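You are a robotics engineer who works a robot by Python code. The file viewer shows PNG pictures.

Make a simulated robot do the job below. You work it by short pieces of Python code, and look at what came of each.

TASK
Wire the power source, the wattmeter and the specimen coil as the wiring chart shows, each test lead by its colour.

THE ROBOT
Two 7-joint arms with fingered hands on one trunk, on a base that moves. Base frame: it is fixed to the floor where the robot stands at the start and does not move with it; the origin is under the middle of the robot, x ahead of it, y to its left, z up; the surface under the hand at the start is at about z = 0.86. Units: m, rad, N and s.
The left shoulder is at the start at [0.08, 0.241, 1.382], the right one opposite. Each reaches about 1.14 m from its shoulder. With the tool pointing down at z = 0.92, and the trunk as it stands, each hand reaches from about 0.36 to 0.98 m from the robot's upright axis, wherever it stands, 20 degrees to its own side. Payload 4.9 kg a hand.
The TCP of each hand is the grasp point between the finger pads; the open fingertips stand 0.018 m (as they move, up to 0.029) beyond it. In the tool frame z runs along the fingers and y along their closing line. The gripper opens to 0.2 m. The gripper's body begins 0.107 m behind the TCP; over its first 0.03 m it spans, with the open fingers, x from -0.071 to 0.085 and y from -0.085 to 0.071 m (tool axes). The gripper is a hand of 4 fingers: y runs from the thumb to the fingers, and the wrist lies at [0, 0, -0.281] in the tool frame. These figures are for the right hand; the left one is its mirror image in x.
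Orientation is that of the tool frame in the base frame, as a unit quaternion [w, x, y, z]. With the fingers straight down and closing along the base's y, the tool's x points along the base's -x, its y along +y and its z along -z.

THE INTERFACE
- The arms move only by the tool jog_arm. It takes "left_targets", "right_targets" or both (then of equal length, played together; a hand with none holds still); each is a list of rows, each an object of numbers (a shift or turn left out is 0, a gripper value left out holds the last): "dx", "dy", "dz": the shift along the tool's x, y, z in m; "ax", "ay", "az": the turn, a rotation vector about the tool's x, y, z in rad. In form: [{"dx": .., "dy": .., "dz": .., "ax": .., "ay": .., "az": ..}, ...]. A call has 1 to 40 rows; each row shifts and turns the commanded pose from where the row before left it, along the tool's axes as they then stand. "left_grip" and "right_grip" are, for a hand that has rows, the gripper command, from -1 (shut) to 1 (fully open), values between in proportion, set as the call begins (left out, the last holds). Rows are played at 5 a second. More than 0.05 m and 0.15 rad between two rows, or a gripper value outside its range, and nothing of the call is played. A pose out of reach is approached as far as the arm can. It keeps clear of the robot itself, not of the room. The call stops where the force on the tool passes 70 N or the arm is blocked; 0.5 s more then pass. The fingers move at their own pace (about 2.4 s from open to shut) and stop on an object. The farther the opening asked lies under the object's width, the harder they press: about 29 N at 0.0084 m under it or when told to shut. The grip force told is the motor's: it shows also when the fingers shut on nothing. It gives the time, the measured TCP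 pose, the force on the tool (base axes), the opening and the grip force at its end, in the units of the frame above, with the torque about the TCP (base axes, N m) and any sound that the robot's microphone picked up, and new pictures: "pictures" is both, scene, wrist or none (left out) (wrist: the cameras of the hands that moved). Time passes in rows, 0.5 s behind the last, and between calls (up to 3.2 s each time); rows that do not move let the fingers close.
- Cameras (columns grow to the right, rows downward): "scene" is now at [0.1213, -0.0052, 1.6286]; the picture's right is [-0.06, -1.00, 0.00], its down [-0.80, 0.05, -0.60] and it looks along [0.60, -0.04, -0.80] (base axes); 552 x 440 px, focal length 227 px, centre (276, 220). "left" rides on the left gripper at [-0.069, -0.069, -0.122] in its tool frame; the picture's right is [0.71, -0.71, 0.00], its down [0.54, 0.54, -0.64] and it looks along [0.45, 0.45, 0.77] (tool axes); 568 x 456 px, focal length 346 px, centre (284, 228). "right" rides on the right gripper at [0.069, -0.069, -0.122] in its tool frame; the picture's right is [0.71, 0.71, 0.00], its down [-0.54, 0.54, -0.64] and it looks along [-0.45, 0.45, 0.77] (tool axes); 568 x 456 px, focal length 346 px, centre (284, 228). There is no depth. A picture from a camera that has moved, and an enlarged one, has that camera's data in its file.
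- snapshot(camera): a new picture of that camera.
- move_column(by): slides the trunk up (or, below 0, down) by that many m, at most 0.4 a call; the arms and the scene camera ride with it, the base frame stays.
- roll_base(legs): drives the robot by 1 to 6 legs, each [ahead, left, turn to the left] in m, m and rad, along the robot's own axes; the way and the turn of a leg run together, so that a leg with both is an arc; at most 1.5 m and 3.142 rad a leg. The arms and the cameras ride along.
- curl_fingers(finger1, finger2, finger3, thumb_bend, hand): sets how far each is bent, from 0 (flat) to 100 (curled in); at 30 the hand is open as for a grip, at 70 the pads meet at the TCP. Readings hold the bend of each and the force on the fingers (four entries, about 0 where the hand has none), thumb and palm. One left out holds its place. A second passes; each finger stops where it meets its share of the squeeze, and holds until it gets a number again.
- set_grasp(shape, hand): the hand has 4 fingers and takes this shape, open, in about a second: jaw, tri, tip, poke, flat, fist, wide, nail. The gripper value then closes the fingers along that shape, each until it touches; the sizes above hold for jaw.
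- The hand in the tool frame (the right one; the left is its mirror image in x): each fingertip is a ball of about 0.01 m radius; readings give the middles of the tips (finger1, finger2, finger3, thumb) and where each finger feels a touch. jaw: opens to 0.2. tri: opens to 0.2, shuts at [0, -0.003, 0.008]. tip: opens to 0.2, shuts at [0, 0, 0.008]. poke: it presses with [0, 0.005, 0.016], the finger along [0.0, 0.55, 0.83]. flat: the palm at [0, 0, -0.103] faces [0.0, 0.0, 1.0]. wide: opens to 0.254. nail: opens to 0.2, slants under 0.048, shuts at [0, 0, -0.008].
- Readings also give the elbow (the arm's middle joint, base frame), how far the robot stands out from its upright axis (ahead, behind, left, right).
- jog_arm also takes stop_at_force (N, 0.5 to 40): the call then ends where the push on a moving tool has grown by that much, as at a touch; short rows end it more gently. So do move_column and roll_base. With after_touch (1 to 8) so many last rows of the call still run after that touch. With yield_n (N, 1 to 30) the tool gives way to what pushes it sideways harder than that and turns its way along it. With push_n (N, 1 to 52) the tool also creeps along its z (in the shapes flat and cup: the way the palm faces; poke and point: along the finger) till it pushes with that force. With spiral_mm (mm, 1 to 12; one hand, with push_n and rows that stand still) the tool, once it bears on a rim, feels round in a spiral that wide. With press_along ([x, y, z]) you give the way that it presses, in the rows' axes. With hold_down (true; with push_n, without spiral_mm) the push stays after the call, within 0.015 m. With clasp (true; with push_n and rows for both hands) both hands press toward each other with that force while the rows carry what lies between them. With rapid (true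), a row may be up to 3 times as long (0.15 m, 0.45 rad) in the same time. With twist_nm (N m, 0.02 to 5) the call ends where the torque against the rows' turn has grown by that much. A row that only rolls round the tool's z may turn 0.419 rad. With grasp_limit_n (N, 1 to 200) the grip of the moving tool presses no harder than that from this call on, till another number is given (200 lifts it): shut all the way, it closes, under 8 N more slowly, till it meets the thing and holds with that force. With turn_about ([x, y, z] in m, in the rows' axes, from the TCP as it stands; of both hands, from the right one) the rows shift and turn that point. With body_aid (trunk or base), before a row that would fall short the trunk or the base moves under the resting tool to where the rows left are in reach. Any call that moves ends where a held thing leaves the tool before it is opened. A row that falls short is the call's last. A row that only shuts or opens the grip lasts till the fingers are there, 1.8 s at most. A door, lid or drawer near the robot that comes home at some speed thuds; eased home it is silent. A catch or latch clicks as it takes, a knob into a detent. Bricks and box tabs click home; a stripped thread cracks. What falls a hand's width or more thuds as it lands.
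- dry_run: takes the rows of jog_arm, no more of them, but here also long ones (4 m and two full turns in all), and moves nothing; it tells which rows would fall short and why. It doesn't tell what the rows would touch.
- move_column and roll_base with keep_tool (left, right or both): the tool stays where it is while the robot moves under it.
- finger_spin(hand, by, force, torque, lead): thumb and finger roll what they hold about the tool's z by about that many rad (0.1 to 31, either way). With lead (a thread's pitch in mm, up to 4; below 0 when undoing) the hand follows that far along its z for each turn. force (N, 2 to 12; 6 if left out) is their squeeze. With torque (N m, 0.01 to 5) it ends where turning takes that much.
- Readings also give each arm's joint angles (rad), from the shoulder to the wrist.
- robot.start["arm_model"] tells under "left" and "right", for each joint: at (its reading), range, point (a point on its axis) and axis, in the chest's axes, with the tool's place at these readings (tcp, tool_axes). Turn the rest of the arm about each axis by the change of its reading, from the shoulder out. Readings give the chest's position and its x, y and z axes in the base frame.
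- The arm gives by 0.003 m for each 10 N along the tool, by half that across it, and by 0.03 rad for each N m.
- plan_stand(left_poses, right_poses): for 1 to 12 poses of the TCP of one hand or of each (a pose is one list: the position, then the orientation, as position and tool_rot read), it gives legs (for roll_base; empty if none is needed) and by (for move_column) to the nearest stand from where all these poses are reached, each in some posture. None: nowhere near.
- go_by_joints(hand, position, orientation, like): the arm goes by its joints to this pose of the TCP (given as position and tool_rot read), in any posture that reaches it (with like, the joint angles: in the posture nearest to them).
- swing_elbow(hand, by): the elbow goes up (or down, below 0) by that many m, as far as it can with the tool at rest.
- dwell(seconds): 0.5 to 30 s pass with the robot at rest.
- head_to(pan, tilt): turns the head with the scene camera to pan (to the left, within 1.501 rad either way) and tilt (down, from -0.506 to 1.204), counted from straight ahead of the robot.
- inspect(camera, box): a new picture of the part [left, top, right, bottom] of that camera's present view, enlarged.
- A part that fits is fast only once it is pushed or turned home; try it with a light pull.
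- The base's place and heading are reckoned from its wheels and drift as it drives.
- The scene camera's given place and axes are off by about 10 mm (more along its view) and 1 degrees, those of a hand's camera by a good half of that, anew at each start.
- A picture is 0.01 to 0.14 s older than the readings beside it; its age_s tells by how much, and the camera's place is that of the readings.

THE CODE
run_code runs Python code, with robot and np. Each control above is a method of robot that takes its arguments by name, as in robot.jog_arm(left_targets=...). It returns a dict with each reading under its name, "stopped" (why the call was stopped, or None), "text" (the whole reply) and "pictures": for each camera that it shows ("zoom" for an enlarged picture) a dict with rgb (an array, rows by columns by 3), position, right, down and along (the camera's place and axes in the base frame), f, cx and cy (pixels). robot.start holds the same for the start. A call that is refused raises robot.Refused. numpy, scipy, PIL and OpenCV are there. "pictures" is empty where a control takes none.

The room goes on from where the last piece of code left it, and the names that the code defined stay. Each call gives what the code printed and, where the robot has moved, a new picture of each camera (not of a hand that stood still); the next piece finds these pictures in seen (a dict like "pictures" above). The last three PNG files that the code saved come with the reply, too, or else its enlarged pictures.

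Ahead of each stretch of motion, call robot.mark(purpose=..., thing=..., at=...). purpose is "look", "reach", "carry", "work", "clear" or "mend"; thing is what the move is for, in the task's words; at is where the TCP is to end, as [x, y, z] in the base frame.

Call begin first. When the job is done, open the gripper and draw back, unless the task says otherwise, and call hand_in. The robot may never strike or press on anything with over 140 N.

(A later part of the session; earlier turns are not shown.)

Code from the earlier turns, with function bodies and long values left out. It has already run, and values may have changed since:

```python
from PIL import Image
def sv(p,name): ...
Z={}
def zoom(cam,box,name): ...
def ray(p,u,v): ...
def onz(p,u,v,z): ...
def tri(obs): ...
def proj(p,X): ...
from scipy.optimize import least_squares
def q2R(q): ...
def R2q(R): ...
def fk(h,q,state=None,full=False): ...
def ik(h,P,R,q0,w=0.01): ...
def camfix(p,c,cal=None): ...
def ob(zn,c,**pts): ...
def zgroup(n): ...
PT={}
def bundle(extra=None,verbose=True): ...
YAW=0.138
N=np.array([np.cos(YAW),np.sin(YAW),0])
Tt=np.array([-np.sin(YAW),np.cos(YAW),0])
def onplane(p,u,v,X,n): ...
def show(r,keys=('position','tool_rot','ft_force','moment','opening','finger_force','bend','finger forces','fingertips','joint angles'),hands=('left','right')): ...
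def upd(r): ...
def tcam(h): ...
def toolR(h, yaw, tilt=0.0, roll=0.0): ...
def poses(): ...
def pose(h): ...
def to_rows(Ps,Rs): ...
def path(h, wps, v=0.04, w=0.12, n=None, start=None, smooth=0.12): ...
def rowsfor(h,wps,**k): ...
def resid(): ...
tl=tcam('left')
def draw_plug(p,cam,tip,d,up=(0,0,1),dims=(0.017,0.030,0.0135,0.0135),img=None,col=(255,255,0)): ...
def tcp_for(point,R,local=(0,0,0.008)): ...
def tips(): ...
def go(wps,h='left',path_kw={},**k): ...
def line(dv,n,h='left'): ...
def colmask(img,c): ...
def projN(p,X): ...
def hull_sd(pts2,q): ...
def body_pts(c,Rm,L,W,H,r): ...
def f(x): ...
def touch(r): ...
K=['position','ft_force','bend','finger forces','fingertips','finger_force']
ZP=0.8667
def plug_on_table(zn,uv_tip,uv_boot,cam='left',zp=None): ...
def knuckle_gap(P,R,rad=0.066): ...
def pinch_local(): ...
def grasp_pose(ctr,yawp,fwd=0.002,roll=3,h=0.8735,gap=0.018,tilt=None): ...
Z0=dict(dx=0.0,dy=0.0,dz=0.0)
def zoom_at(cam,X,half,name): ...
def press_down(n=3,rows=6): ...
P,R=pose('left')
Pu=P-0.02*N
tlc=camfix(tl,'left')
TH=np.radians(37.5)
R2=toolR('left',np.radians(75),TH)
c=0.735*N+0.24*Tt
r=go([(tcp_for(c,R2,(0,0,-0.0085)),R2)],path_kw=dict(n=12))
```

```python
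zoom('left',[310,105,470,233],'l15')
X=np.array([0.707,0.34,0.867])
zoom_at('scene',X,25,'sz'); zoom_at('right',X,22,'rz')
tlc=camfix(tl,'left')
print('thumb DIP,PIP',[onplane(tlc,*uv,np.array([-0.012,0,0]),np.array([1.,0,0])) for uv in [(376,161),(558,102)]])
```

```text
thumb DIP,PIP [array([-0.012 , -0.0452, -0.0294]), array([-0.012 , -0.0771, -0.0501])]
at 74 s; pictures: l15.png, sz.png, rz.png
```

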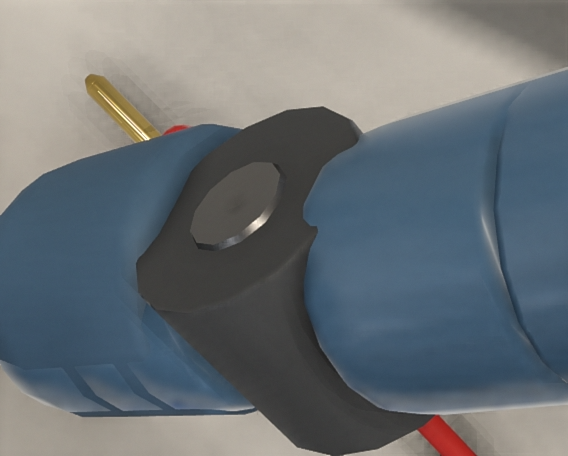

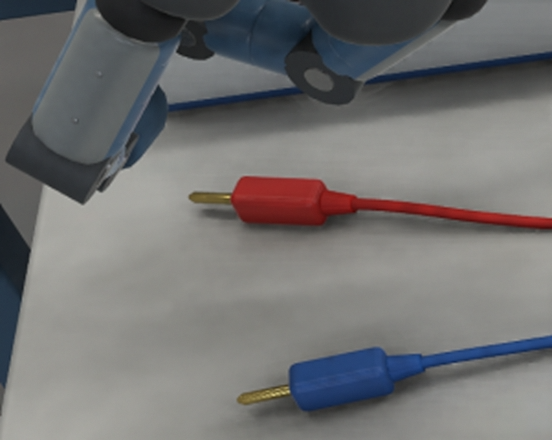

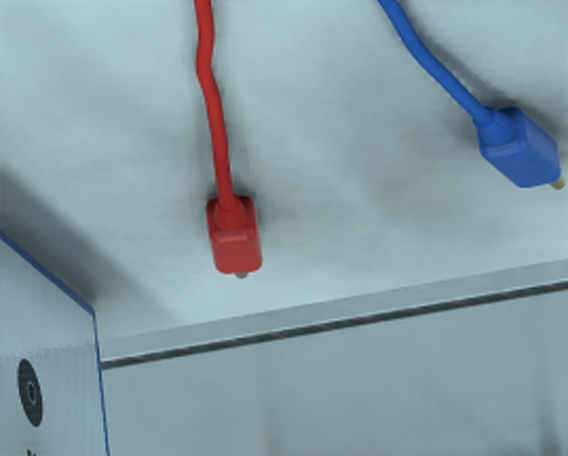

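```python
c_s,d_s,y_s=plug_on_table('sz',(190,197),(355,204),cam='scene')
plug_on_table('sz',(238,400),(423,362),cam='scene'); print(PT['blueL_b'],PT['blueL_t'])
pc=camfix(Z['l15'],'left'); tip=onz(pc,87,76,ZP); b=onz(pc,148,134,ZP); print(tip,np.degrees(np.arctan2(*(tip-b)[[1,0]])), 'scene tip',c_s+d_s*0.0323)
yawp=np.radians(82)
dd=np.array([np.cos(yawp),np.sin(yawp),0]); ctr=tip-0.0323*dd
for dy in (0,-5,-10,-15):
    R2=toolR('left',yawp+np.radians(dy),TH); c=ctr.copy(); c[2]=0.872; P2=tcp_for(c,R2,(0,0,-0.0085))
    print(dy,ctr@N,'gap',knuckle_gap(P2,R2,0.077))
```

```text
plug [0.718  0.3418 0.8667] yaw 83.0 len 0.0567 n,t 0.7582 0.2397
plug [0.6386 0.3062 0.8667] yaw 102.2 len 0.0568 n,t 0.6746 0.2154
[0.6424 0.3069 0.8669] [0.6366 0.3392 0.8667]
[0.7242 0.3742 0.8667] 84.78514631307726 scene tip [0.722  0.3738 0.8667]
0 0.7599038037852928 gap -0.02429814195562162
-5 0.7599038037852928 gap -0.019985059006534564
-10 0.7599038037852928 gap -0.01519646013199448
-15 0.7599038037852928 gap -0.00996878946087186
at 74 s; pictures: none, as the robot has not moved
```

```python
def knuckle_gap(P,R,rad=0.077): return PT['HI']@N-max((P+R@np.array([0,s*rad,-0.050]))@N for s in(-1,1))-0.013
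PL=np.array([0,-0.0005,-0.0085])
yawp=np.radians(83.5); dd=np.array([np.cos(yawp),np.sin(yawp),0]); ctr=tip-0.0323*dd
Ra=toolR('left',np.radians(56),TH); ca=ctr.copy()-0.001*N; ca[2]=0.8738; Pa=tcp_for(ca,Ra,PL)
Rb=toolR('left',np.radians(74),TH); cb=ctr-0.021*N-0.001*Tt; cb[2]=0.8738; Pb=tcp_for(cb,Rb,PL)
print(knuckle_gap(Pa,Ra),knuckle_gap(Pb,Rb), 'front finger',Pa+Ra@np.array([-0.146,0,-0.013]),[(Pa+Ra@np.array([-0.146,0,-0.013]))@v for v in (N,Tt)])
```

```text
0.004619814897538278 0.004980821048669605 front finger [0.7823 0.436  0.9662] [np.float64(0.8348831675321013), np.float64(0.32423219995248953)]
at 74 s; pictures: none, as the robot has not moved
```

```python
Ra=toolR('left',np.radians(58),TH); ca=ctr-0.003*N+0.002*Tt; ca[2]=0.8738; Pa=tcp_for(ca,Ra,PL)
robot.mark(purpose='reach',thing='red test lead, left plug',at=list(map(float,Pb)))
r=go([(Pa+[0,0,0.05]-0.002*N,Ra),(Pa,Ra)],path_kw=dict(v=0.008,w=0.08),stop_at_force=4)
show(r,hands=['left'],keys=K); print(tips()); touch(r)
if r['stopped'] is None:
    r=go([(Pb,Rb)],path_kw=dict(v=0.008,w=0.07),stop_at_force=5)
    show(r,hands=['left'],keys=K); print(tips()); touch(r)
p=zoom('left',[195,110,415,287],'l9a')
```

```text
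rows 14 stopped None err [-0.0014 -0.0001 -0.0004] [-0.003 -0.002  0.006] F [-0.4, 0.3, -0.4]
t 78.3 stopped None
  left position [0.7182, 0.3482, 0.8667]
  left ft_force [-0.4, 0.3, -0.4]
  left bend [0.0, 70.0, 100.0, 59.0]
  left finger forces [0.0, 0.0, 0.0, 0.0, 0.1, 0.1]
  left fingertips [[-0.1457, -0.0008, -0.0138], [0.0001, 0.0225, -0.0087], [-0.0252, 0.0008, -0.0579], [0.0003, -0.0236, -0.0085]]
  left finger_force 0.0
[array([0.775 , 0.4393, 0.9662]), array([0.6962, 0.3555, 0.8735]), array([0.7094, 0.3358, 0.928 ]), array([0.7354, 0.3312, 0.8733])]
[]
rows 6 stopped None err [ 0.0005 -0.0003  0.0004] [-0.004  0.006 -0.005] F [0.7, -0.5, -0.1]
t 80.0 stopped None
  left position [0.7013, 0.343, 0.8675]
  left ft_force [0.7, -0.5, -0.1]
  left bend [0.0, 70.0, 100.0, 59.0]
  left finger forces [0.0, 0.1, 0.0, 0.0, 0.0, 0.0]
  left fingertips [[-0.1457, -0.0008, -0.0138], [0.0001, 0.0225, -0.0087], [-0.0252, 0.0008, -0.0579], [0.0003, -0.0236, -0.0085]]
  left finger_force 0.0
[array([0.7327, 0.446 , 0.9666]), array([0.6782, 0.3442, 0.8745]), array([0.6966, 0.3288, 0.9289]), array([0.7225, 0.3312, 0.874 ])]
[]
at 80 s; pictures: scene, left, l9a.png
```

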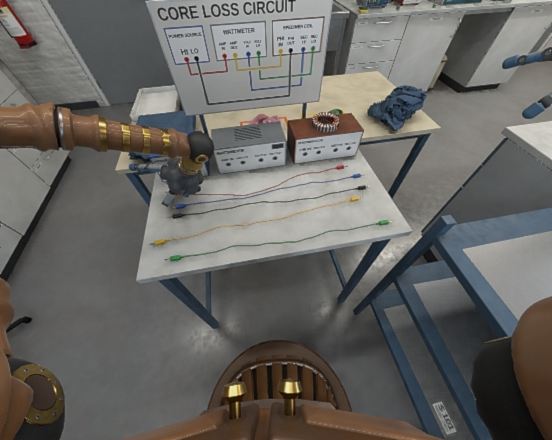

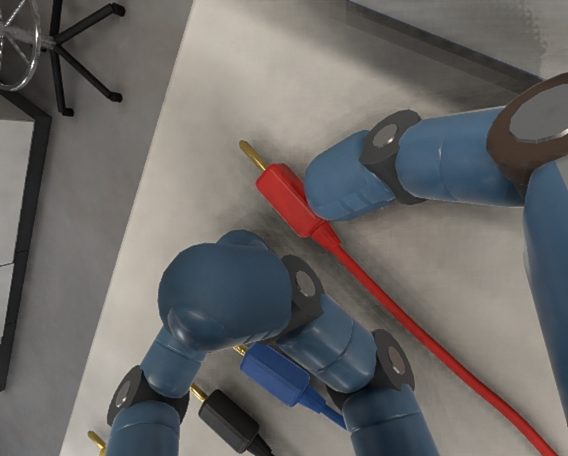

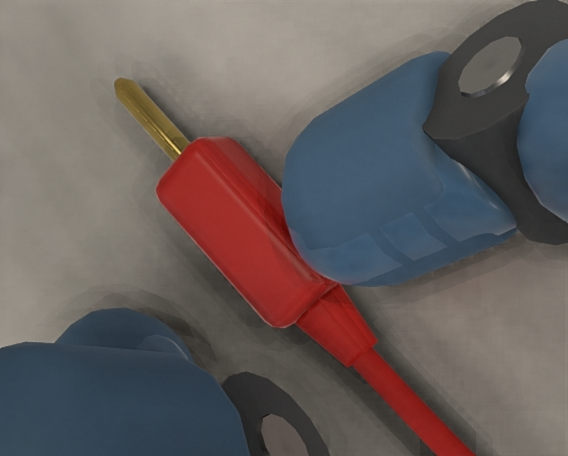

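```python
ctr,dd,yawp=plug_on_table('l9a',(117,80),(364,355))
def rel_tips(ctr,dd):
    lf=np.array([-dd[1],dd[0],0]); return [np.round([(t-ctr)@dd,(t-ctr)@lf,t[2]],4) for t in (tips()[1],tips()[3])]
print(rel_tips(ctr,dd))
for y in (yawp,yawp-np.radians(4),yawp-np.radians(8)):
    R2=toolR('left',y,TH); c=ctr-0.001*dd+0.003*np.array([-dd[1],dd[0],0]); c[2]=0.872; P2=tcp_for(c,R2,PL); print(np.degrees(y),knuckle_gap(P2,R2))
```

```text
plug [0.7071 0.3436 0.8667] yaw 81.2 len 0.0578 n,t 0.7476 0.243
[array([-0.0038,  0.0286,  0.8745]), array([-0.0099, -0.0171,  0.874 ])]
81.2308836483065 -0.006120812843130251
77.23088364830649 -0.0027404618029524975
73.2308836483065 0.0009451268963499692
at 80 s; pictures: none, as the robot has not moved
```

```python
lf=np.array([-dd[1],dd[0],0])
R2=toolR('left',np.radians(79.5),TH); c=ctr-0.0005*dd+0.011*lf; c[2]=0.8728; P2=tcp_for(c,R2,PL); print(knuckle_gap(P2,R2))
r=go([(P2,R2)],path_kw=dict(v=0.005,w=0.05))
show(r,hands=['left'],keys=K); print(tips()); touch(r)
p=zoom('left',[195,110,415,287],'l9b')
if max(r['left_finger forces'])<0.6:
    r=upd(robot.curl_fingers(finger2=78,thumb_bend=77,hand='left'))
    show(r,hands=['left'],keys=K); print(tips()); touch(r)
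    p=zoom('left',[195,110,415,287],'l9a')
```

```text
0.002823446533705266
rows 5 stopped None err [ 0.0014  0.0002 -0.0017] [-0.001 -0.001  0.001] F [0.0, -0.1, 0.5]
t 81.2 stopped None
  left position [0.698, 0.3501, 0.8644]
  left ft_force [0.0, -0.1, 0.5]
  left bend [0.0, 70.0, 100.0, 59.0]
  left finger forces [0.0, 0.0, 0.0, 0.1, 0.6, 0.0]
  left fingertips [[-0.1457, -0.0008, -0.0138], [0.0001, 0.0225, -0.0087], [-0.0252, 0.0008, -0.0579], [0.0003, -0.0236, -0.0085]]
  left finger_force 0.2
[array([0.7182, 0.4555, 0.9639]), array([0.6749, 0.3489, 0.8712]), array([0.6944, 0.3353, 0.9257]), array([0.7202, 0.3405, 0.871 ])]
['left_touch: [-, -, -, [0.0052, -0.0168, 0.0009]]']
at 81 s; pictures: scene, left, l9b.png
```

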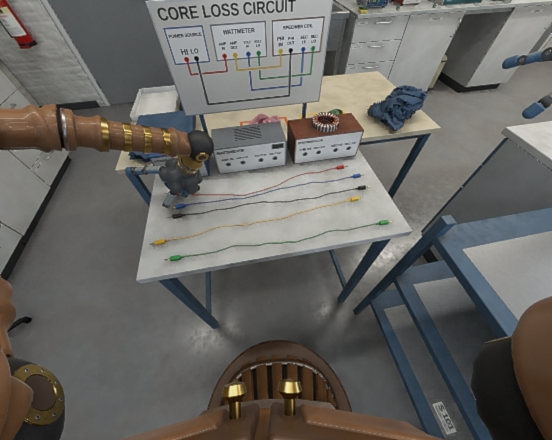

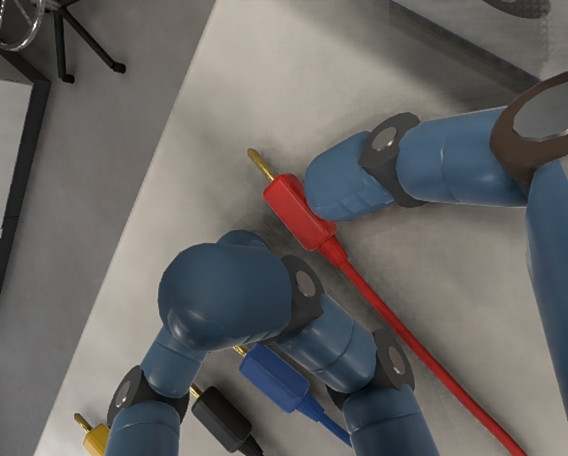

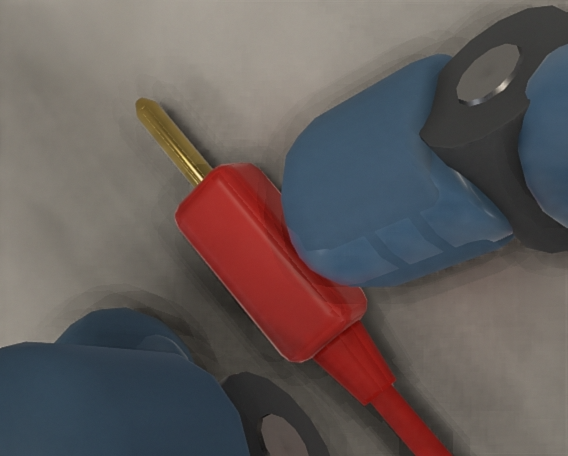

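```python
r=upd(robot.jog_arm(left_targets=line([0,0,0.0008],1)))
show(r,hands=['left'],keys=K); touch(r)
r=upd(robot.curl_fingers(finger2=78,thumb_bend=77,hand='left'))
show(r,hands=['left'],keys=K); print(tips()); touch(r)
p=zoom('left',[195,110,415,287],'l9a')
```

```text
t 81.6 stopped None
  left position [0.6981, 0.3496, 0.8661]
  left ft_force [1.1, -0.6, 0.2]
  left bend [0.0, 70.0, 100.0, 59.0]
  left finger forces [0.0, 0.1, 0.0, 0.0, 0.0, 0.0]
  left fingertips [[-0.1457, -0.0008, -0.0138], [0.0001, 0.0225, -0.0087], [-0.0252, 0.0008, -0.0579], [0.0, -0.0241, -0.008]]
  left finger_force 0.0
[]
t 82.9 stopped None
  left position [0.7018, 0.3448, 0.8777]
  left ft_force [6.2, -7.7, 27.9]
  left bend [0.0, 68.0, 100.0, 75.0]
  left finger forces [0.0, 11.4, 0.1, 0.0, 29.7, 0.1]
  left fingertips [[-0.1457, -0.0008, -0.0138], [-0.0016, 0.021, 0.0027], [-0.0252, 0.0008, -0.0579], [0.0001, -0.0052, 0.0069]]
  left finger_force 20.6
[array([0.7212, 0.4497, 0.9779]), array([0.6817, 0.3516, 0.8762]), array([0.6972, 0.3298, 0.9389]), array([0.7078, 0.3479, 0.8723])]
['left_touch: [-, [-0.0002, 0.0138, 0.006], -, [0.0036, -0.0023, 0.0135]]']
at 83 s; pictures: scene, left, l9a.png
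```

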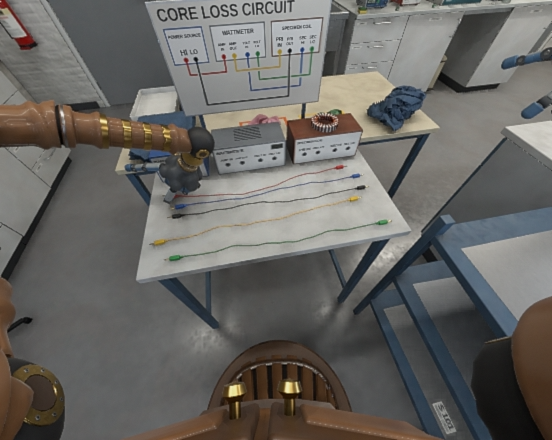

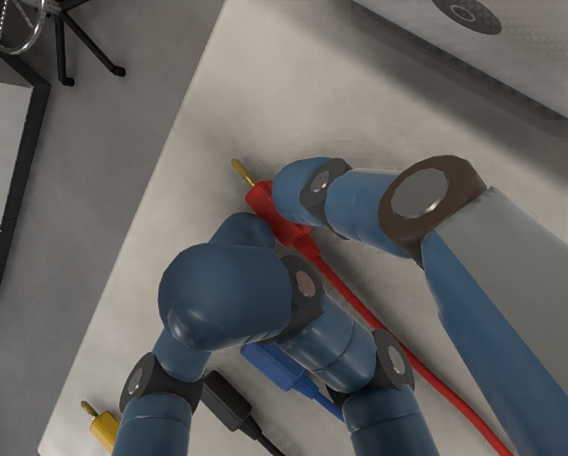

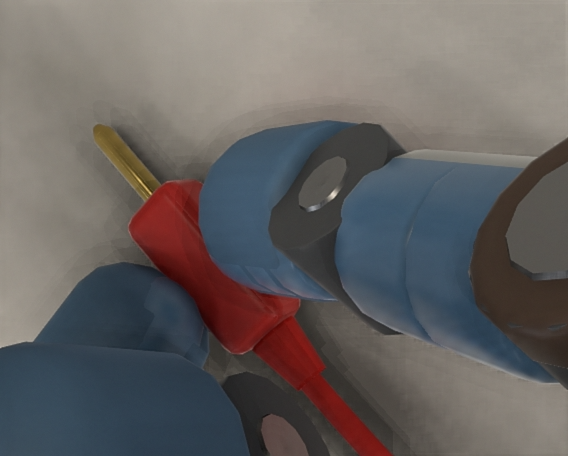

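```python
robot.mark(purpose='mend',thing='red test lead, left plug',at=[0.69,0.34,1.0])
r=upd(robot.curl_fingers(finger2=62,thumb_bend=64,hand='left'))
show(r,hands=['left'],keys=K); touch(r)
P,R=pose('left')
Pu=P-0.01*N; Pu[2]=1.0
r=go([(P+[0,0,0.02],R),(Pu,R)],path_kw=dict(v=0.03))
show(r,hands=['left'],keys=K)
r=upd(robot.jog_arm(left_targets=line([0,0,0.001],1),left_grip=-0.75))
show(r,hands=['left'],keys=K+['opening','shape'])
```

```text
t 84.2 stopped None
  left position [0.695, 0.349, 0.8751]
  left ft_force [-8.2, -0.8, 23.4]
  left bend [0.0, 61.0, 100.0, 65.0]
  left finger forces [0.1, 0.1, 0.0, 0.0, 23.7, 0.0]
  left fingertips [[-0.1457, -0.0008, -0.0138], [0.0013, 0.0356, 0.0005], [-0.0252, 0.0008, -0.0579], [0.0003, -0.0191, 0.0048]]
  left finger_force 12.4
['left_touch: [-, -, -, [0.0061, -0.0178, 0.0157]]']
rows 7 stopped None err [ 0.0034  0.0015 -0.0082] [-0.006  0.008 -0.003] F [0.0, 0.5, -0.4]
t 86.1 stopped None
  left position [0.6885, 0.3491, 0.9918]
  left ft_force [0.0, 0.5, -0.4]
  left bend [0.0, 62.0, 100.0, 65.0]
  left finger forces [0.0, 0.0, 0.0, 0.1, 0.1, 0.1]
  left fingertips [[-0.1457, -0.0008, -0.0138], [-0.0001, 0.0298, 0.0079], [-0.0252, 0.0008, -0.0579], [0.0001, -0.0395, 0.0171]]
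  left finger_force 0.1
t 87.7 stopped None
  left position [0.6886, 0.3491, 0.9923]
  left ft_force [0.2, 0.0, -0.1]
  left bend [0.0, 71.0, 0.0, 60.0]
  left finger forces [0.1, 0.0, 0.0, 0.0, 0.1, 0.0]
  left fingertips [[-0.1462, -0.0005, -0.0128], [-0.0003, 0.0205, -0.0075], [0.1448, -0.0001, -0.0129], [-0.0003, -0.0224, -0.0075]]
  left finger_force 0.2
  left opening 0.0243
  left shape nail
at 88 s; pictures: scene, left
```

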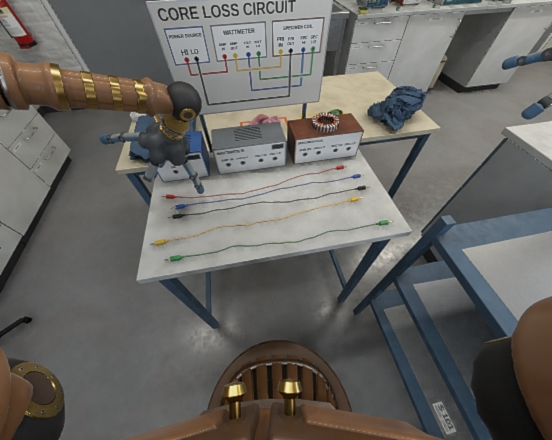

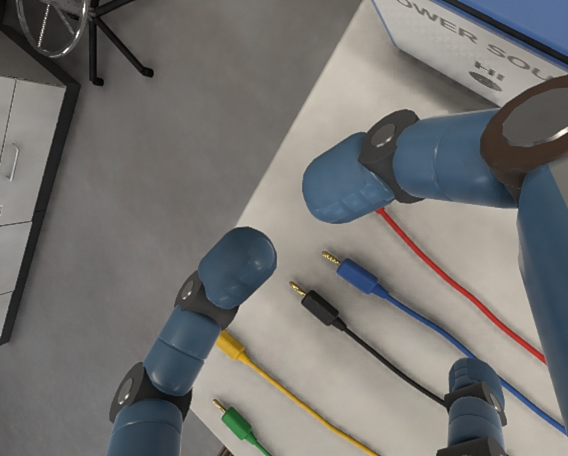

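```python
zoom_at('scene',[0.70,0.33,0.867],28,'sz')
zoom('scene',[140,0,345,163],'ch3')
zoom('right',[165,280,305,440],'ch4')
```

```text
at 88 s; pictures: sz.png, ch3.png, ch4.png
```

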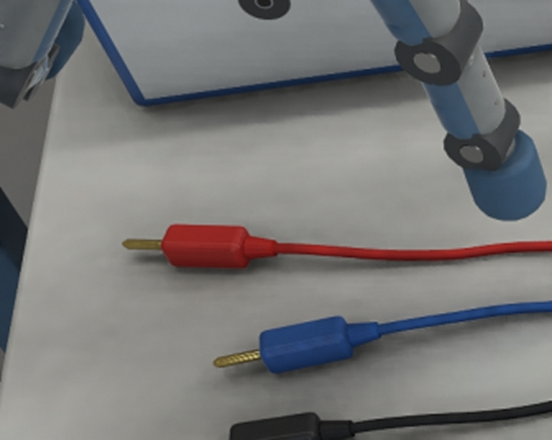

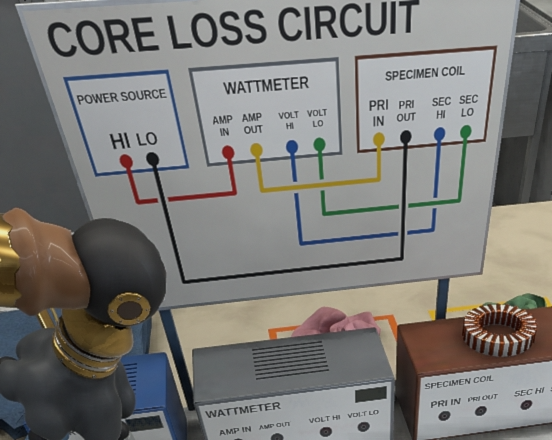

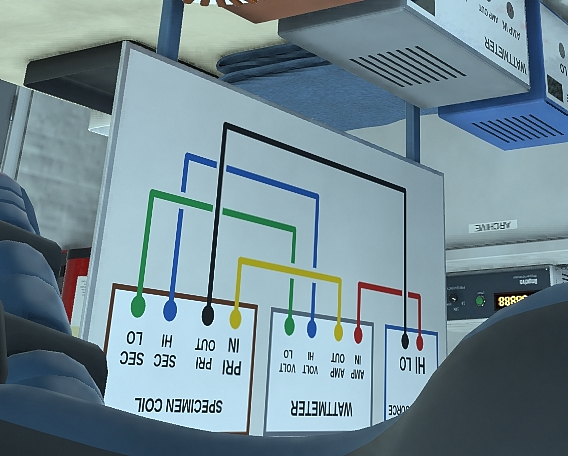

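```python
a=camfix(Z['ch3'],'scene'); b=camfix(Z['ch4'],'right')
for n,u,v in [('br',(483,273),(127,42)),('blk1',(403,258),(227,125)),('blk2',(184,282),(404,189)),('HI',(125,161),(420,343)),('SLO',(465,131),(138,308))]:
    X,e=tri([(a,*u),(b,*v)]); print(n,X,round(X@N,4),round(X@Tt,4),e)
X=onplane(b,443,173,X,N); print('bl',X@Tt,X[2])
ctr,dd,yawp=plug_on_table('sz',(123,244),(276,248),cam='scene')
plug_on_table('sz',(214,363),(379,329),cam='scene')
print('P_bl',onz(camfix(Z['sz'],'scene'),140,106,0.860),PT['P_bl'])
PL=np.array([0,-0.0005,-0.008])
R2=toolR('left',yawp,0); c=ctr.copy(); c[2]=0.871; P2=tcp_for(c,R2,PL); print(knuckle_gap(P2,R2))
```

```text
br [ 1.     -0.2167  1.031 ] 0.9607 -0.3522 [0.0002, 0.0002]
blk1 [ 0.9819 -0.0984  1.0649] 0.959 -0.2325 [0.0002, 0.0002]
blk2 [0.9451 0.1977 1.0625] 0.9633 0.0658 [0.0003, 0.0003]
HI [0.9404 0.2283 1.2046] 0.9628 0.0967 [0.0008, 0.0008]
SLO [ 0.9949 -0.1698  1.2053] 0.9621 -0.3051 [0.001, 0.001]
bl 0.15257219879888445 1.0302550998024496
plug [0.6881 0.3517 0.8667] yaw 84.3 len 0.0571 n,t 0.73 0.2537
plug [0.6389 0.3063 0.8667] yaw 102.3 len 0.0567 n,t 0.675 0.2155
P_bl [0.7708 0.3996 0.86  ] [0.7701 0.3992 0.8617]
5.50241497746639e-05
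at 88 s; pictures: none, as the robot has not moved
```

```python
R2=toolR('left',np.radians(91),0); c=ctr-0.0035*N-0.003*dd; c[2]=0.889; P2=tcp_for(c,R2,PL); print(knuckle_gap(P2,R2,0.076))
cam=P2+R2@np.array([-0.069,-0.069,-0.122]); print('cam',cam@N,cam@Tt,cam[2])
robot.mark(purpose='reach',thing='red test lead, left plug',at=[float(P2[0]),float(P2[1]),0.863])
r=go([(P2+[0,0,0.05]-0.004*N,R2),(P2,R2)],path_kw=dict(v=0.018,w=0.1))
show(r,hands=['left'],keys=K+['opening']); touch(r)
p=zoom('left',[195,110,415,287],'l9a')
```

```text
0.0036689081227111574
cam 0.8020789373854276 0.3110789914425814 1.0030000000000001
rows 12 stopped None err [-0.0005  0.0005 -0.0002] [0.008 0.    0.002] F [0.8, -0.3, -0.1]
t 90.4 stopped None
  left position [0.6834, 0.3488, 0.8808]
  left ft_force [0.8, -0.3, -0.1]
  left bend [0.0, 71.0, 0.0, 60.0]
  left finger forces [0.1, 0.1, 0.1, 0.1, 0.0, 0.1]
  left fingertips [[-0.146, 0.0002, -0.0142], [0.0, 0.0218, -0.0078], [0.1461, 0.0003, -0.0132], [-0.0003, -0.0224, -0.0075]]
  left finger_force 0.1
  left opening 0.0248
[]
at 90 s; pictures: scene, left, l9a.png
```

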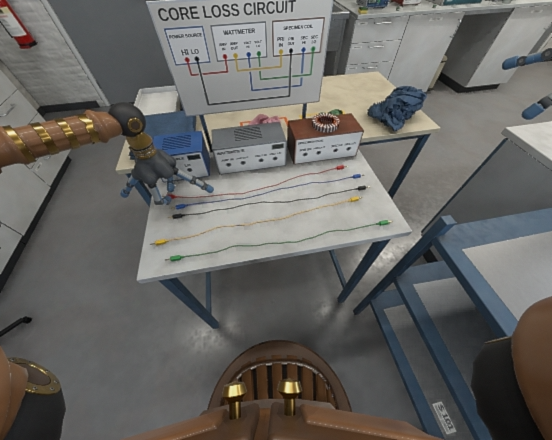

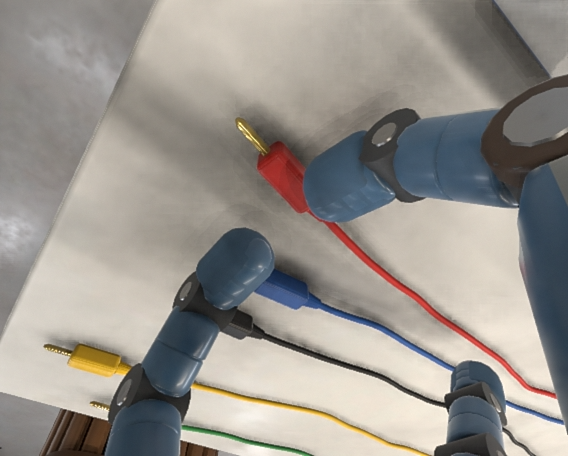

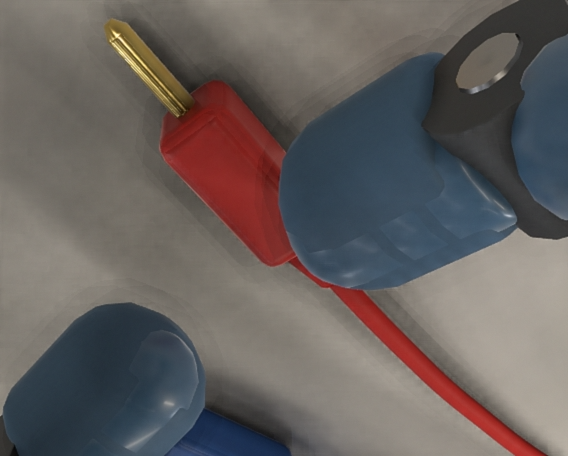

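```python
def plug_from_pin(zn,uv_tip,uv_base,cam='left',zp=None):
    zp=zp or ZP; pc=camfix(Z[zn],cam); tip=onz(pc,*uv_tip,zp); b=onz(pc,*uv_base,zp); d=(tip-b)/np.linalg.norm(tip-b)
    ctr=tip-0.0323*d; yaw=np.arctan2(d[1],d[0]); print('plug',ctr,'yaw',round(np.degrees(yaw),1),'pin',round(np.linalg.norm(tip-b),4)); return ctr,d,yaw
c1,d1,y1=plug_from_pin('l9a',(108,21),(186,110))
tip=c1+0.0323*d1; ctr=tip-0.0323*dd; print(ctr,rel_tips(ctr,dd))
lf=np.array([-dd[1],dd[0],0])
c=ctr-0.003*dd+0.003*lf; c[2]=0.8735; P2=tcp_for(c,R2,PL); print('gap',knuckle_gap(P2,R2,0.076))
assert knuckle_gap(P2,R2,0.076)>0.0015
r=go([(P2,R2)],path_kw=dict(v=0.007))
show(r,hands=['left'],keys=K); touch(r)
r=upd(robot.jog_arm(left_targets=[Z0]*4,push_n=3))
show(r,hands=['left'],keys=K); touch(r)
r=upd(robot.jog_arm(left_targets=[Z0]*6,push_n=3,left_grip=-1,grasp_limit_n=5))
show(r,hands=['left'],keys=K+['opening']); touch(r)
p=zoom('left',[195,110,415,287],'l9a')
```

```text
plug [0.6895 0.3516 0.8667] yaw 83.4 pin 0.0174
[0.69   0.3515 0.8667] [array([-0.006 ,  0.0279,  0.8886]), array([-0.0005, -0.0159,  0.8883])]
gap 0.0012862797257180546
Traceback (most recent call last):
  File "code72", line 9, in <module>
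    assert knuckle_gap(P2,R2,0.076)>0.0015
           ^^^^^^^^^^^^^^^^^^^^^^^^^^^^^^^
AssertionError
at 90 s; pictures: none, as the robot has not moved
```

```python
c=ctr-0.003*dd+0.005*lf; c[2]=0.8735; P2=tcp_for(c,R2,PL); print('gap',knuckle_gap(P2,R2,0.076))
r=go([(P2,R2)],path_kw=dict(v=0.007))
show(r,hands=['left'],keys=K); touch(r)
r=upd(robot.jog_arm(left_targets=[Z0]*4,push_n=3))
show(r,hands=['left'],keys=K); touch(r)
r=upd(robot.jog_arm(left_targets=[Z0]*6,push_n=3,left_grip=-1,grasp_limit_n=5))
show(r,hands=['left'],keys=K+['opening']); touch(r)
p=zoom('left',[195,110,415,287],'l9a')
```

```text
gap 0.003230374628963485
rows 5 stopped None err [ 0.0002  0.0009 -0.0007] [ 0.003  0.003 -0.   ] F [-0.5, -0.2, 0.1]
t 91.7 stopped None
  left position [0.6844, 0.3499, 0.8648]
  left ft_force [-0.5, -0.2, 0.1]
  left bend [0.0, 71.0, 0.0, 60.0]
  left finger forces [0.0, 0.0, 0.0, 0.0, 0.1, 0.0]
  left fingertips [[-0.146, 0.0002, -0.0142], [0.0, 0.0218, -0.0078], [0.1461, 0.0003, -0.0132], [-0.0003, -0.0224, -0.0075]]
  left finger_force 0.1
[]
t 92.7 stopped None
  left position [0.6852, 0.3495, 0.8626]
  left ft_force [-0.4, -0.1, 0.0]
  left bend [0.0, 71.0, 0.0, 60.0]
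  left finger forces [0.1, 0.0, 0.0, 0.0, 0.1, 0.1]
  left fingertips [[-0.146, 0.0002, -0.0142], [0.0, 0.0218, -0.0078], [0.1461, 0.0003, -0.0132], [-0.0003, -0.0224, -0.0075]]
  left finger_force 0.1
[]
t 94.7 stopped None
  left position [0.6844, 0.3488, 0.8611]
  left ft_force [-0.4, -2.0, 2.6]
  left bend [21.0, 74.0, 2.0, 63.0]
  left finger forces [0.0, 3.9, 0.0, 0.0, 3.9, 0.0]
  left fingertips [[-0.1239, 0.0003, 0.0024], [0.0003, 0.0142, -0.0074], [0.1396, 0.0, -0.0081], [0.0003, -0.0144, -0.0076]]
  left finger_force 4.3
  left opening 0.0104
['left_touch: [-, [-0.0004, 0.0062, -0.007], -, [-0.0009, -0.0073, -0.0079]]']
at 95 s; pictures: scene, left, l9a.png
```

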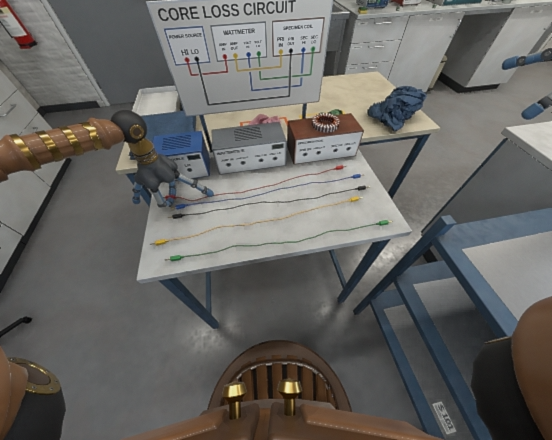

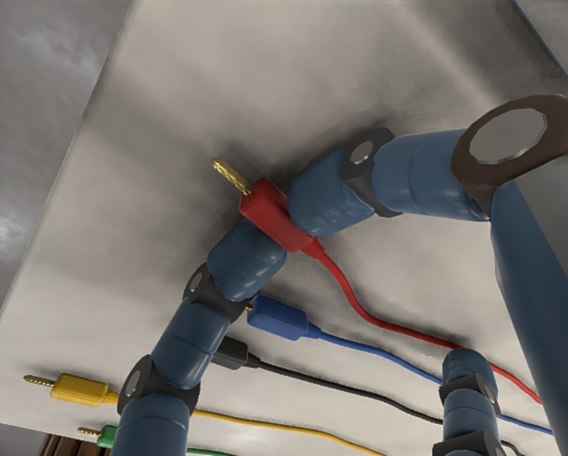

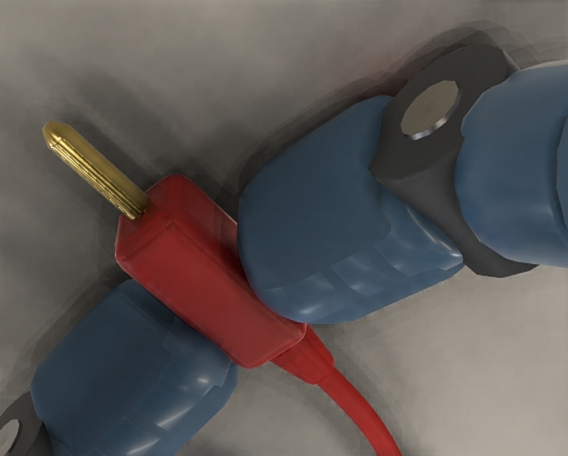

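```python
robot.mark(purpose='carry',thing='red test lead, left plug',at=[0.79,0.33,0.985])
r=upd(robot.jog_arm(left_targets=line([0,0,0.032],4)))
show(r,hands=['left'],keys=K+['opening']); touch(r)
p=zoom('left',[195,110,415,287],'l9a')
```

```text
t 95.9 stopped None
  left position [0.684, 0.3489, 0.8926]
  left ft_force [0.2, 0.5, 0.0]
  left bend [23.0, 74.0, 22.0, 63.0]
  left finger forces [0.0, 3.8, 0.1, 0.0, 3.8, 0.0]
  left fingertips [[-0.1215, -0.0001, 0.0046], [0.0003, 0.0142, -0.0074], [0.1216, 0.0, 0.0034], [0.0003, -0.0144, -0.0076]]
  left finger_force 4.2
  left opening 0.0104
['left_touch: [-, [0.0002, 0.005, -0.0085], -, [-0.0003, -0.0069, -0.0078]]']
at 96 s; pictures: scene, left, l9a.png
```

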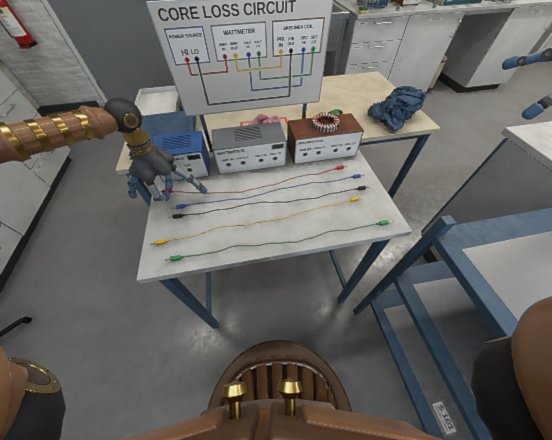

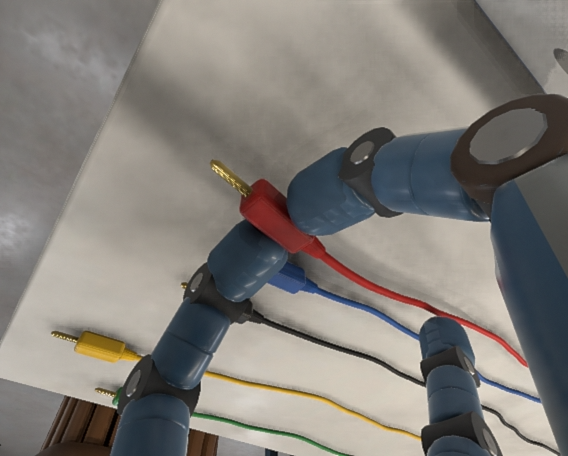

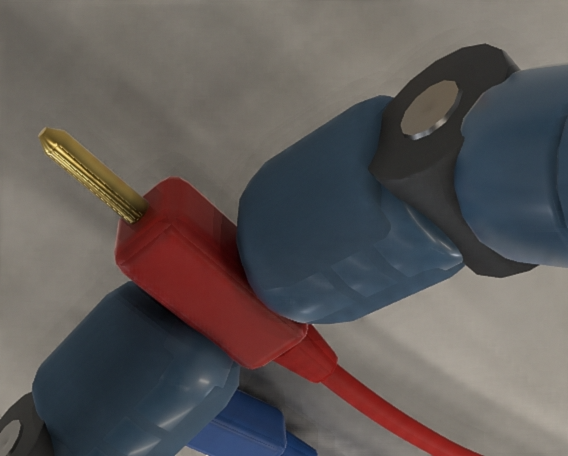

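```python
NP=float(PT['HI']@N); print(NP)
PL=np.array([0,0,-0.0075])
def wp(n,t,z,yaw,tilt,roll=0,pl=None):
    R=toolR('left',np.radians(yaw),np.radians(tilt),np.radians(roll)); c=n*N+t*Tt+np.array([0,0,z]); return tcp_for(c,R,PL if pl is None else pl),R
Y0=np.degrees(YAW)
W=[wp(0.728,0.245,0.955,76,20),wp(0.77,0.23,1.012,36,43),wp(NP+0.013,0.215,1.010,Y0,52)]
print(robot.dry_run(left_targets=rowsfor('left',W,v=0.025,w=0.12))['text'])
r=go(W,path_kw=dict(v=0.025,w=0.12))
show(r,hands=['left'],keys=K+['opening','joint angles']); touch(r); print(tips())
p=zoom('left',[195,110,415,287],'l9a')
p=zoom_at('right',(tips()[1]+tips()[3])/2,25,'rz'); Image.fromarray(p['rgb']).rotate(180).save('rz.png')
```

```text
0.8173994541833823
every row is in reach
left fingertips at the last pose, as now bent (base frame): [[0.876, 0.338, 1.098], [0.791, 0.34, 1.01], [0.729, 0.318, 0.907], [0.795, 0.313, 1.01]]
rows 17 stopped None err [-0.001  -0.0007  0.0007] [ 0.005 -0.003 -0.002] F [0.6, 0.8, -0.7]
t 99.6 stopped None
  left position [0.7978, 0.3273, 1.0061]
  left ft_force [0.6, 0.8, -0.7]
  left bend [23.0, 74.0, 23.0, 63.0]
  left finger forces [0.0, 3.8, 0.1, 0.1, 3.9, 0.0]
  left fingertips [[-0.1215, -0.0001, 0.0046], [0.0003, 0.0142, -0.0074], [0.1216, 0.0, 0.0034], [0.0003, -0.0144, -0.0076]]
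  left finger_force 4.6
  left opening 0.0104
  left joint angles [1.033, 1.855, -1.902, 2.1, -2.522, 0.981, 0.106]
['left_touch: [-, [0.0004, 0.0064, -0.0087], -, [-0.0001, -0.0071, -0.0082]]']
[array([0.8752, 0.3374, 1.0993]), array([0.7899, 0.3405, 1.0105]), array([0.7266, 0.318 , 0.9079]), array([0.7936, 0.3122, 1.0105])]
at 100 s; pictures: scene, left, l9a.png, rz.png
```

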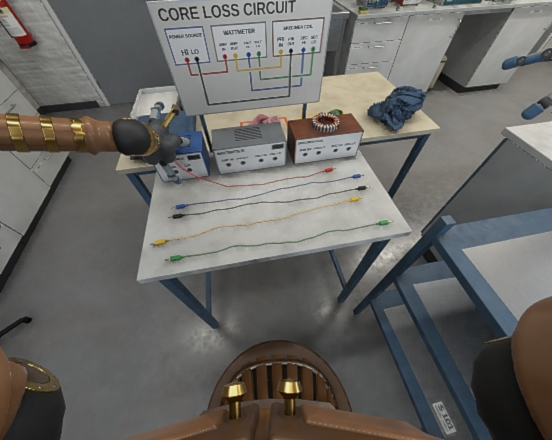

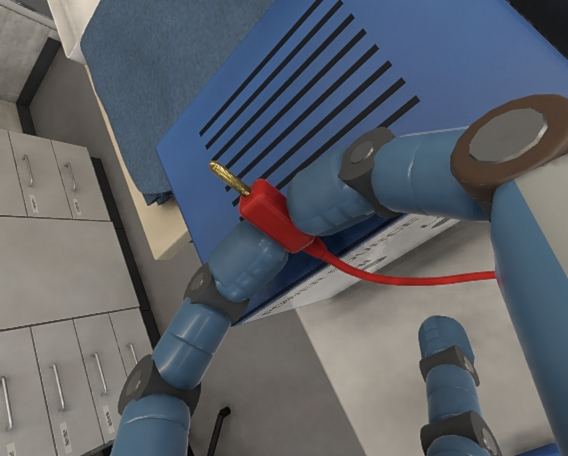

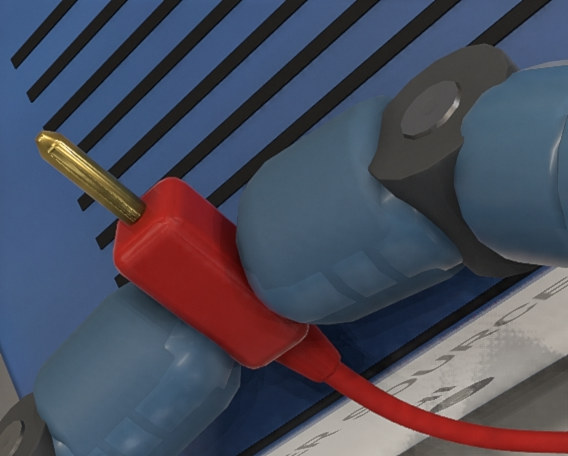

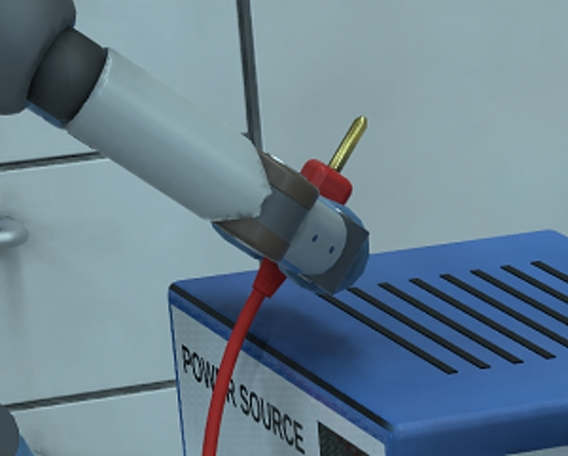

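```python
robot.mark(purpose='work',thing='red test lead, left plug (level it in the pinch)',at=list(map(float,wp(NP+0.031,0.215,0.986,Y0,52)[0])))
r=go([wp(NP+0.020,0.215,0.998,Y0,52),wp(NP+0.032,0.215,0.986,Y0,52)],path_kw=dict(v=0.004),stop_at_force=5)
show(r,hands=['left'],keys=K+['opening']); touch(r); print(tips())
p=zoom('left',[195,90,415,267],'l9a')
p=zoom_at('right',(tips()[1]+tips()[3])/2,25,'rz'); Image.fromarray(p['rgb']).rotate(180).save('rz.png')
```

```text
rows 11 stopped stopped in row 11 (left hand): the force on the tool changed by as much as was asked; the commanded pose now lies on the row's line, as far along as the tool got err [-0.0034 -0.0005  0.0044] [-0.003 -0.002 -0.004] F [-0.1, 0.1, 2.9]
t 102.3 stopped stopped in row 11 (left hand): the force on the tool changed by as much as was asked; the commanded pose now lies on the row's line, as far along as the tool got
  left position [0.8142, 0.3301, 0.9858]
  left ft_force [-0.1, 0.1, 2.9]
  left bend [23.0, 74.0, 23.0, 63.0]
  left finger forces [0.0, 4.1, 0.0, 0.0, 4.9, 0.1]
  left fingertips [[-0.1215, -0.0001, 0.0046], [-0.0002, 0.014, -0.009], [0.1216, 0.0, 0.0034], [-0.0001, -0.0139, -0.0087]]
  left finger_force 5.3
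  left opening 0.0105
['left_touch: [-, [0.0003, 0.0059, -0.0093], -, [0.0011, -0.007, -0.0074]]']
[array([0.8917, 0.3408, 1.0788]), array([0.8054, 0.3431, 0.9914]), array([0.7429, 0.3201, 0.8878]), array([0.8093, 0.3154, 0.9913])]
at 102 s; pictures: scene, left, l9a.png, rz.png
```

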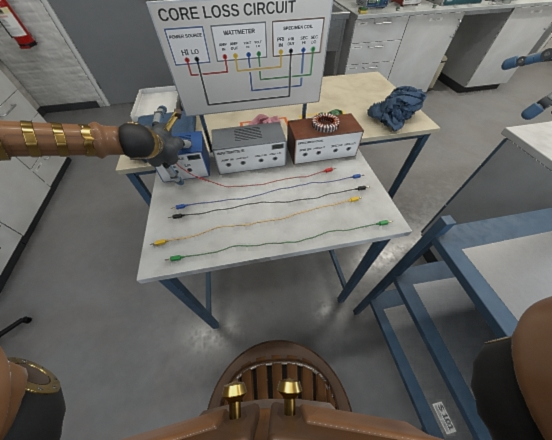

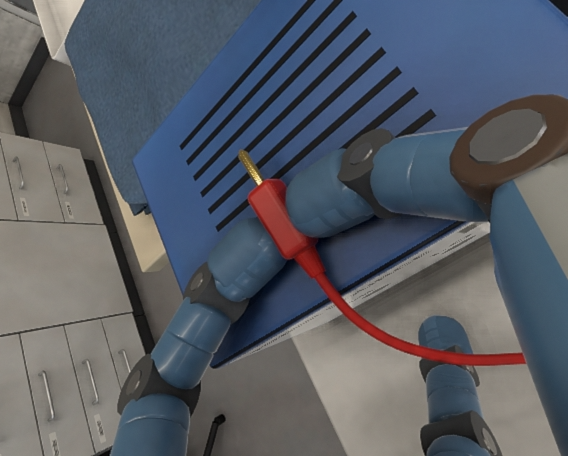

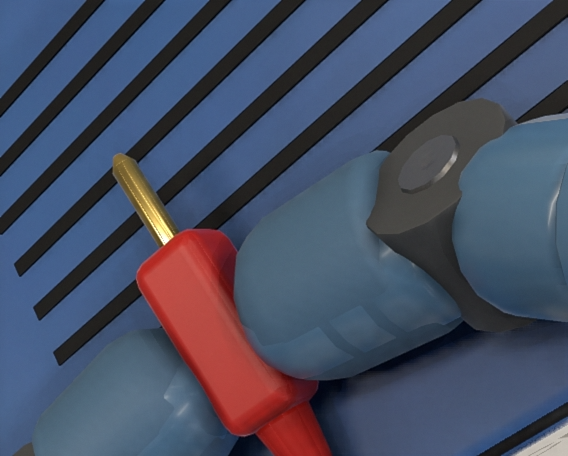

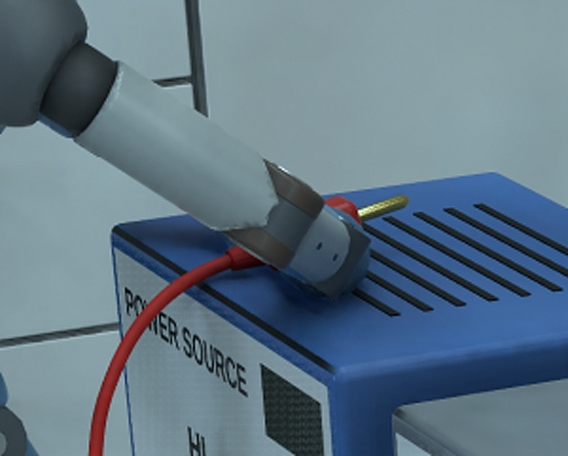

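```python
zoom('left',[215,135,395,280],'lh')
```

```text
at 102 s; pictures: lh.png
```

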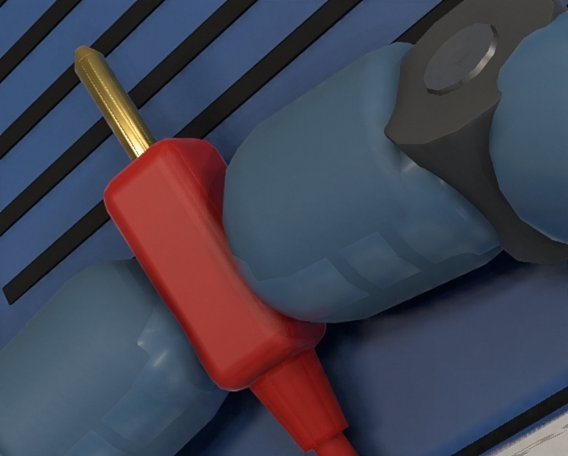

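```python
LEN=0.0573
def dirv(yaw,pit): return np.array([np.cos(pit)*np.cos(yaw),np.cos(pit)*np.sin(yaw),np.sin(pit)])
def held(lz,tipL,bootL,rz=None,tipR=None,bootR=None,rot=True,Lb=None,verbose=True):
    Lb=Lb or LEN
    a=camfix(Z[lz],'left'); T=tips(); m=(T[1]+T[3])/2; u=(T[1]-T[3]); u/=np.linalg.norm(u)
    if rz:
        b=camfix(Z[rz],'right')
        if rot: tipR=(567-tipR[0],455-tipR[1]); bootR=(567-bootR[0],455-bootR[1])
    def f(x):
        tip=x[:3]; d=dirv(x[3],x[4]); bo=tip-Lb*d; c=tip-0.035*d
        r=list((proj(a,tip)-tipL)/1.5)+list((proj(a,bo)-bootL)/2.5)+[((c-m)@u)/0.0007,(d@u)/0.12]
        w=c-m; w=w-(w@d)*d; r.append(np.linalg.norm(w)/0.003)
        if rz: r+=list(((proj(b,tip)-proj(b,bo))-(np.array(tipR)-bootR))/2.0)
        return r
    s=least_squares(f,np.r_[m+0.035*N,YAW,0.0],x_scale=[.001]*3+[.02]*2); x=s.x; d=dirv(x[3],x[4]); P,R=pose('left')
    tl_=R.T@(x[:3]-P); dl=R.T@d
    if verbose:
        w=m-x[:3]
        print('tip',x[:3],'yaw',round(np.degrees(x[3]),1),'pitch',round(np.degrees(x[4]),1),'| pinch behind tip',round(-w@d,4),'off axis',np.round(w-(w@d)*d,4),'| rel tilt',round(np.degrees(np.arctan2(dl[2],-dl[0])),1),'res',np.round(s.fun,1))
        if rz: print('  right cam offset px',np.round(np.array(tipR)-proj(b,x[:3]),1))
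    return tl_,dl
held('lh',(81,48),(329,440))
tl_,dl=held('lh',(81,48),(329,440),'rz',(408,200),(232,260))
```

```text
tip [0.8441 0.331  0.9958] yaw 3.7 pitch 17.2 | pinch behind tip 0.0364 off axis [-0.002   0.0004  0.0063] | rel tilt 34.8 res [-0.1  0.1 -0.3  0.1 -1.2 -0.6  2.2]
tip [0.8451 0.3322 0.9941] yaw 7.3 pitch 10.3 | pinch behind tip 0.0377 off axis [-0.001   0.0018  0.0039] | rel tilt 41.8 res [ 0.1  0.8 -1.1 -0.6 -2.8 -0.1  1.5 -1.8  0.8]
  right cam offset px [-3.1  3.1]
at 102 s; pictures: none, as the robot has not moved
```

```python
robot.mark(purpose='carry',thing='red test lead, left plug',at=list(map(float,wp(NP-0.055,0.226,0.906,Y0,42)[0])))
r=go([wp(NP+0.012,0.217,1.002,Y0,50),wp(NP-0.03,0.223,1.0,Y0,46),wp(NP-0.056,0.226,0.975,Y0,43)],path_kw=dict(v=0.015),grasp_limit_n=16)
show(r,hands=['left'],keys=K+['opening']); touch(r)
p=zoom('left',[215,135,395,280],'lh0')
r=upd(robot.curl_fingers(finger1=0,finger3=65,hand='left'))
show(r,hands=['left'],keys=K+['opening']); touch(r)
p=zoom('left',[215,135,395,280],'lh')
p=zoom_at('right',(tips()[1]+tips()[3])/2,40,'rz'); Image.fromarray(p['rgb']).rotate(180).save('rz.png')
```

```text
rows 9 stopped None err [ 0.0016 -0.0005 -0.001 ] [0.003 0.001 0.003] F [0.0, 0.3, 0.8]
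t 104.4 stopped None
  left position [0.7297, 0.3288, 0.9685]
  left ft_force [0.0, 0.3, 0.8]
  left bend [25.0, 74.0, 25.0, 63.0]
  left finger forces [0.0, 12.5, 0.0, 0.1, 12.6, 0.1]
  left fingertips [[-0.1164, 0.0008, 0.0058], [-0.0004, 0.0125, -0.0088], [0.1169, -0.0003, 0.0058], [-0.0006, -0.0134, -0.0088]]
  left finger_force 15.5
  left opening 0.0088
['left_touch: [-, [0.0011, 0.0057, -0.0066], -, [-0.0005, -0.007, -0.007]]']
t 105.5 stopped None
  left position [0.7299, 0.3289, 0.9686]
  left ft_force [0.3, -0.3, -0.9]
  left bend [16.0, 74.0, 36.0, 63.0]
  left finger forces [0.1, 12.9, 0.0, 0.0, 12.7, 0.0]
  left fingertips [[-0.131, -0.0002, -0.0032], [-0.0004, 0.0125, -0.0088], [0.0912, 0.0001, 0.0142], [-0.0006, -0.0134, -0.0088]]
  left finger_force 13.0
  left opening 0.1166
['left_touch: [-, [-0.0014, 0.0053, -0.0073], -, [0.0006, -0.0068, -0.0071]]']
at 106 s; pictures: scene, left, lh0.png, lh.png, rz.png
```

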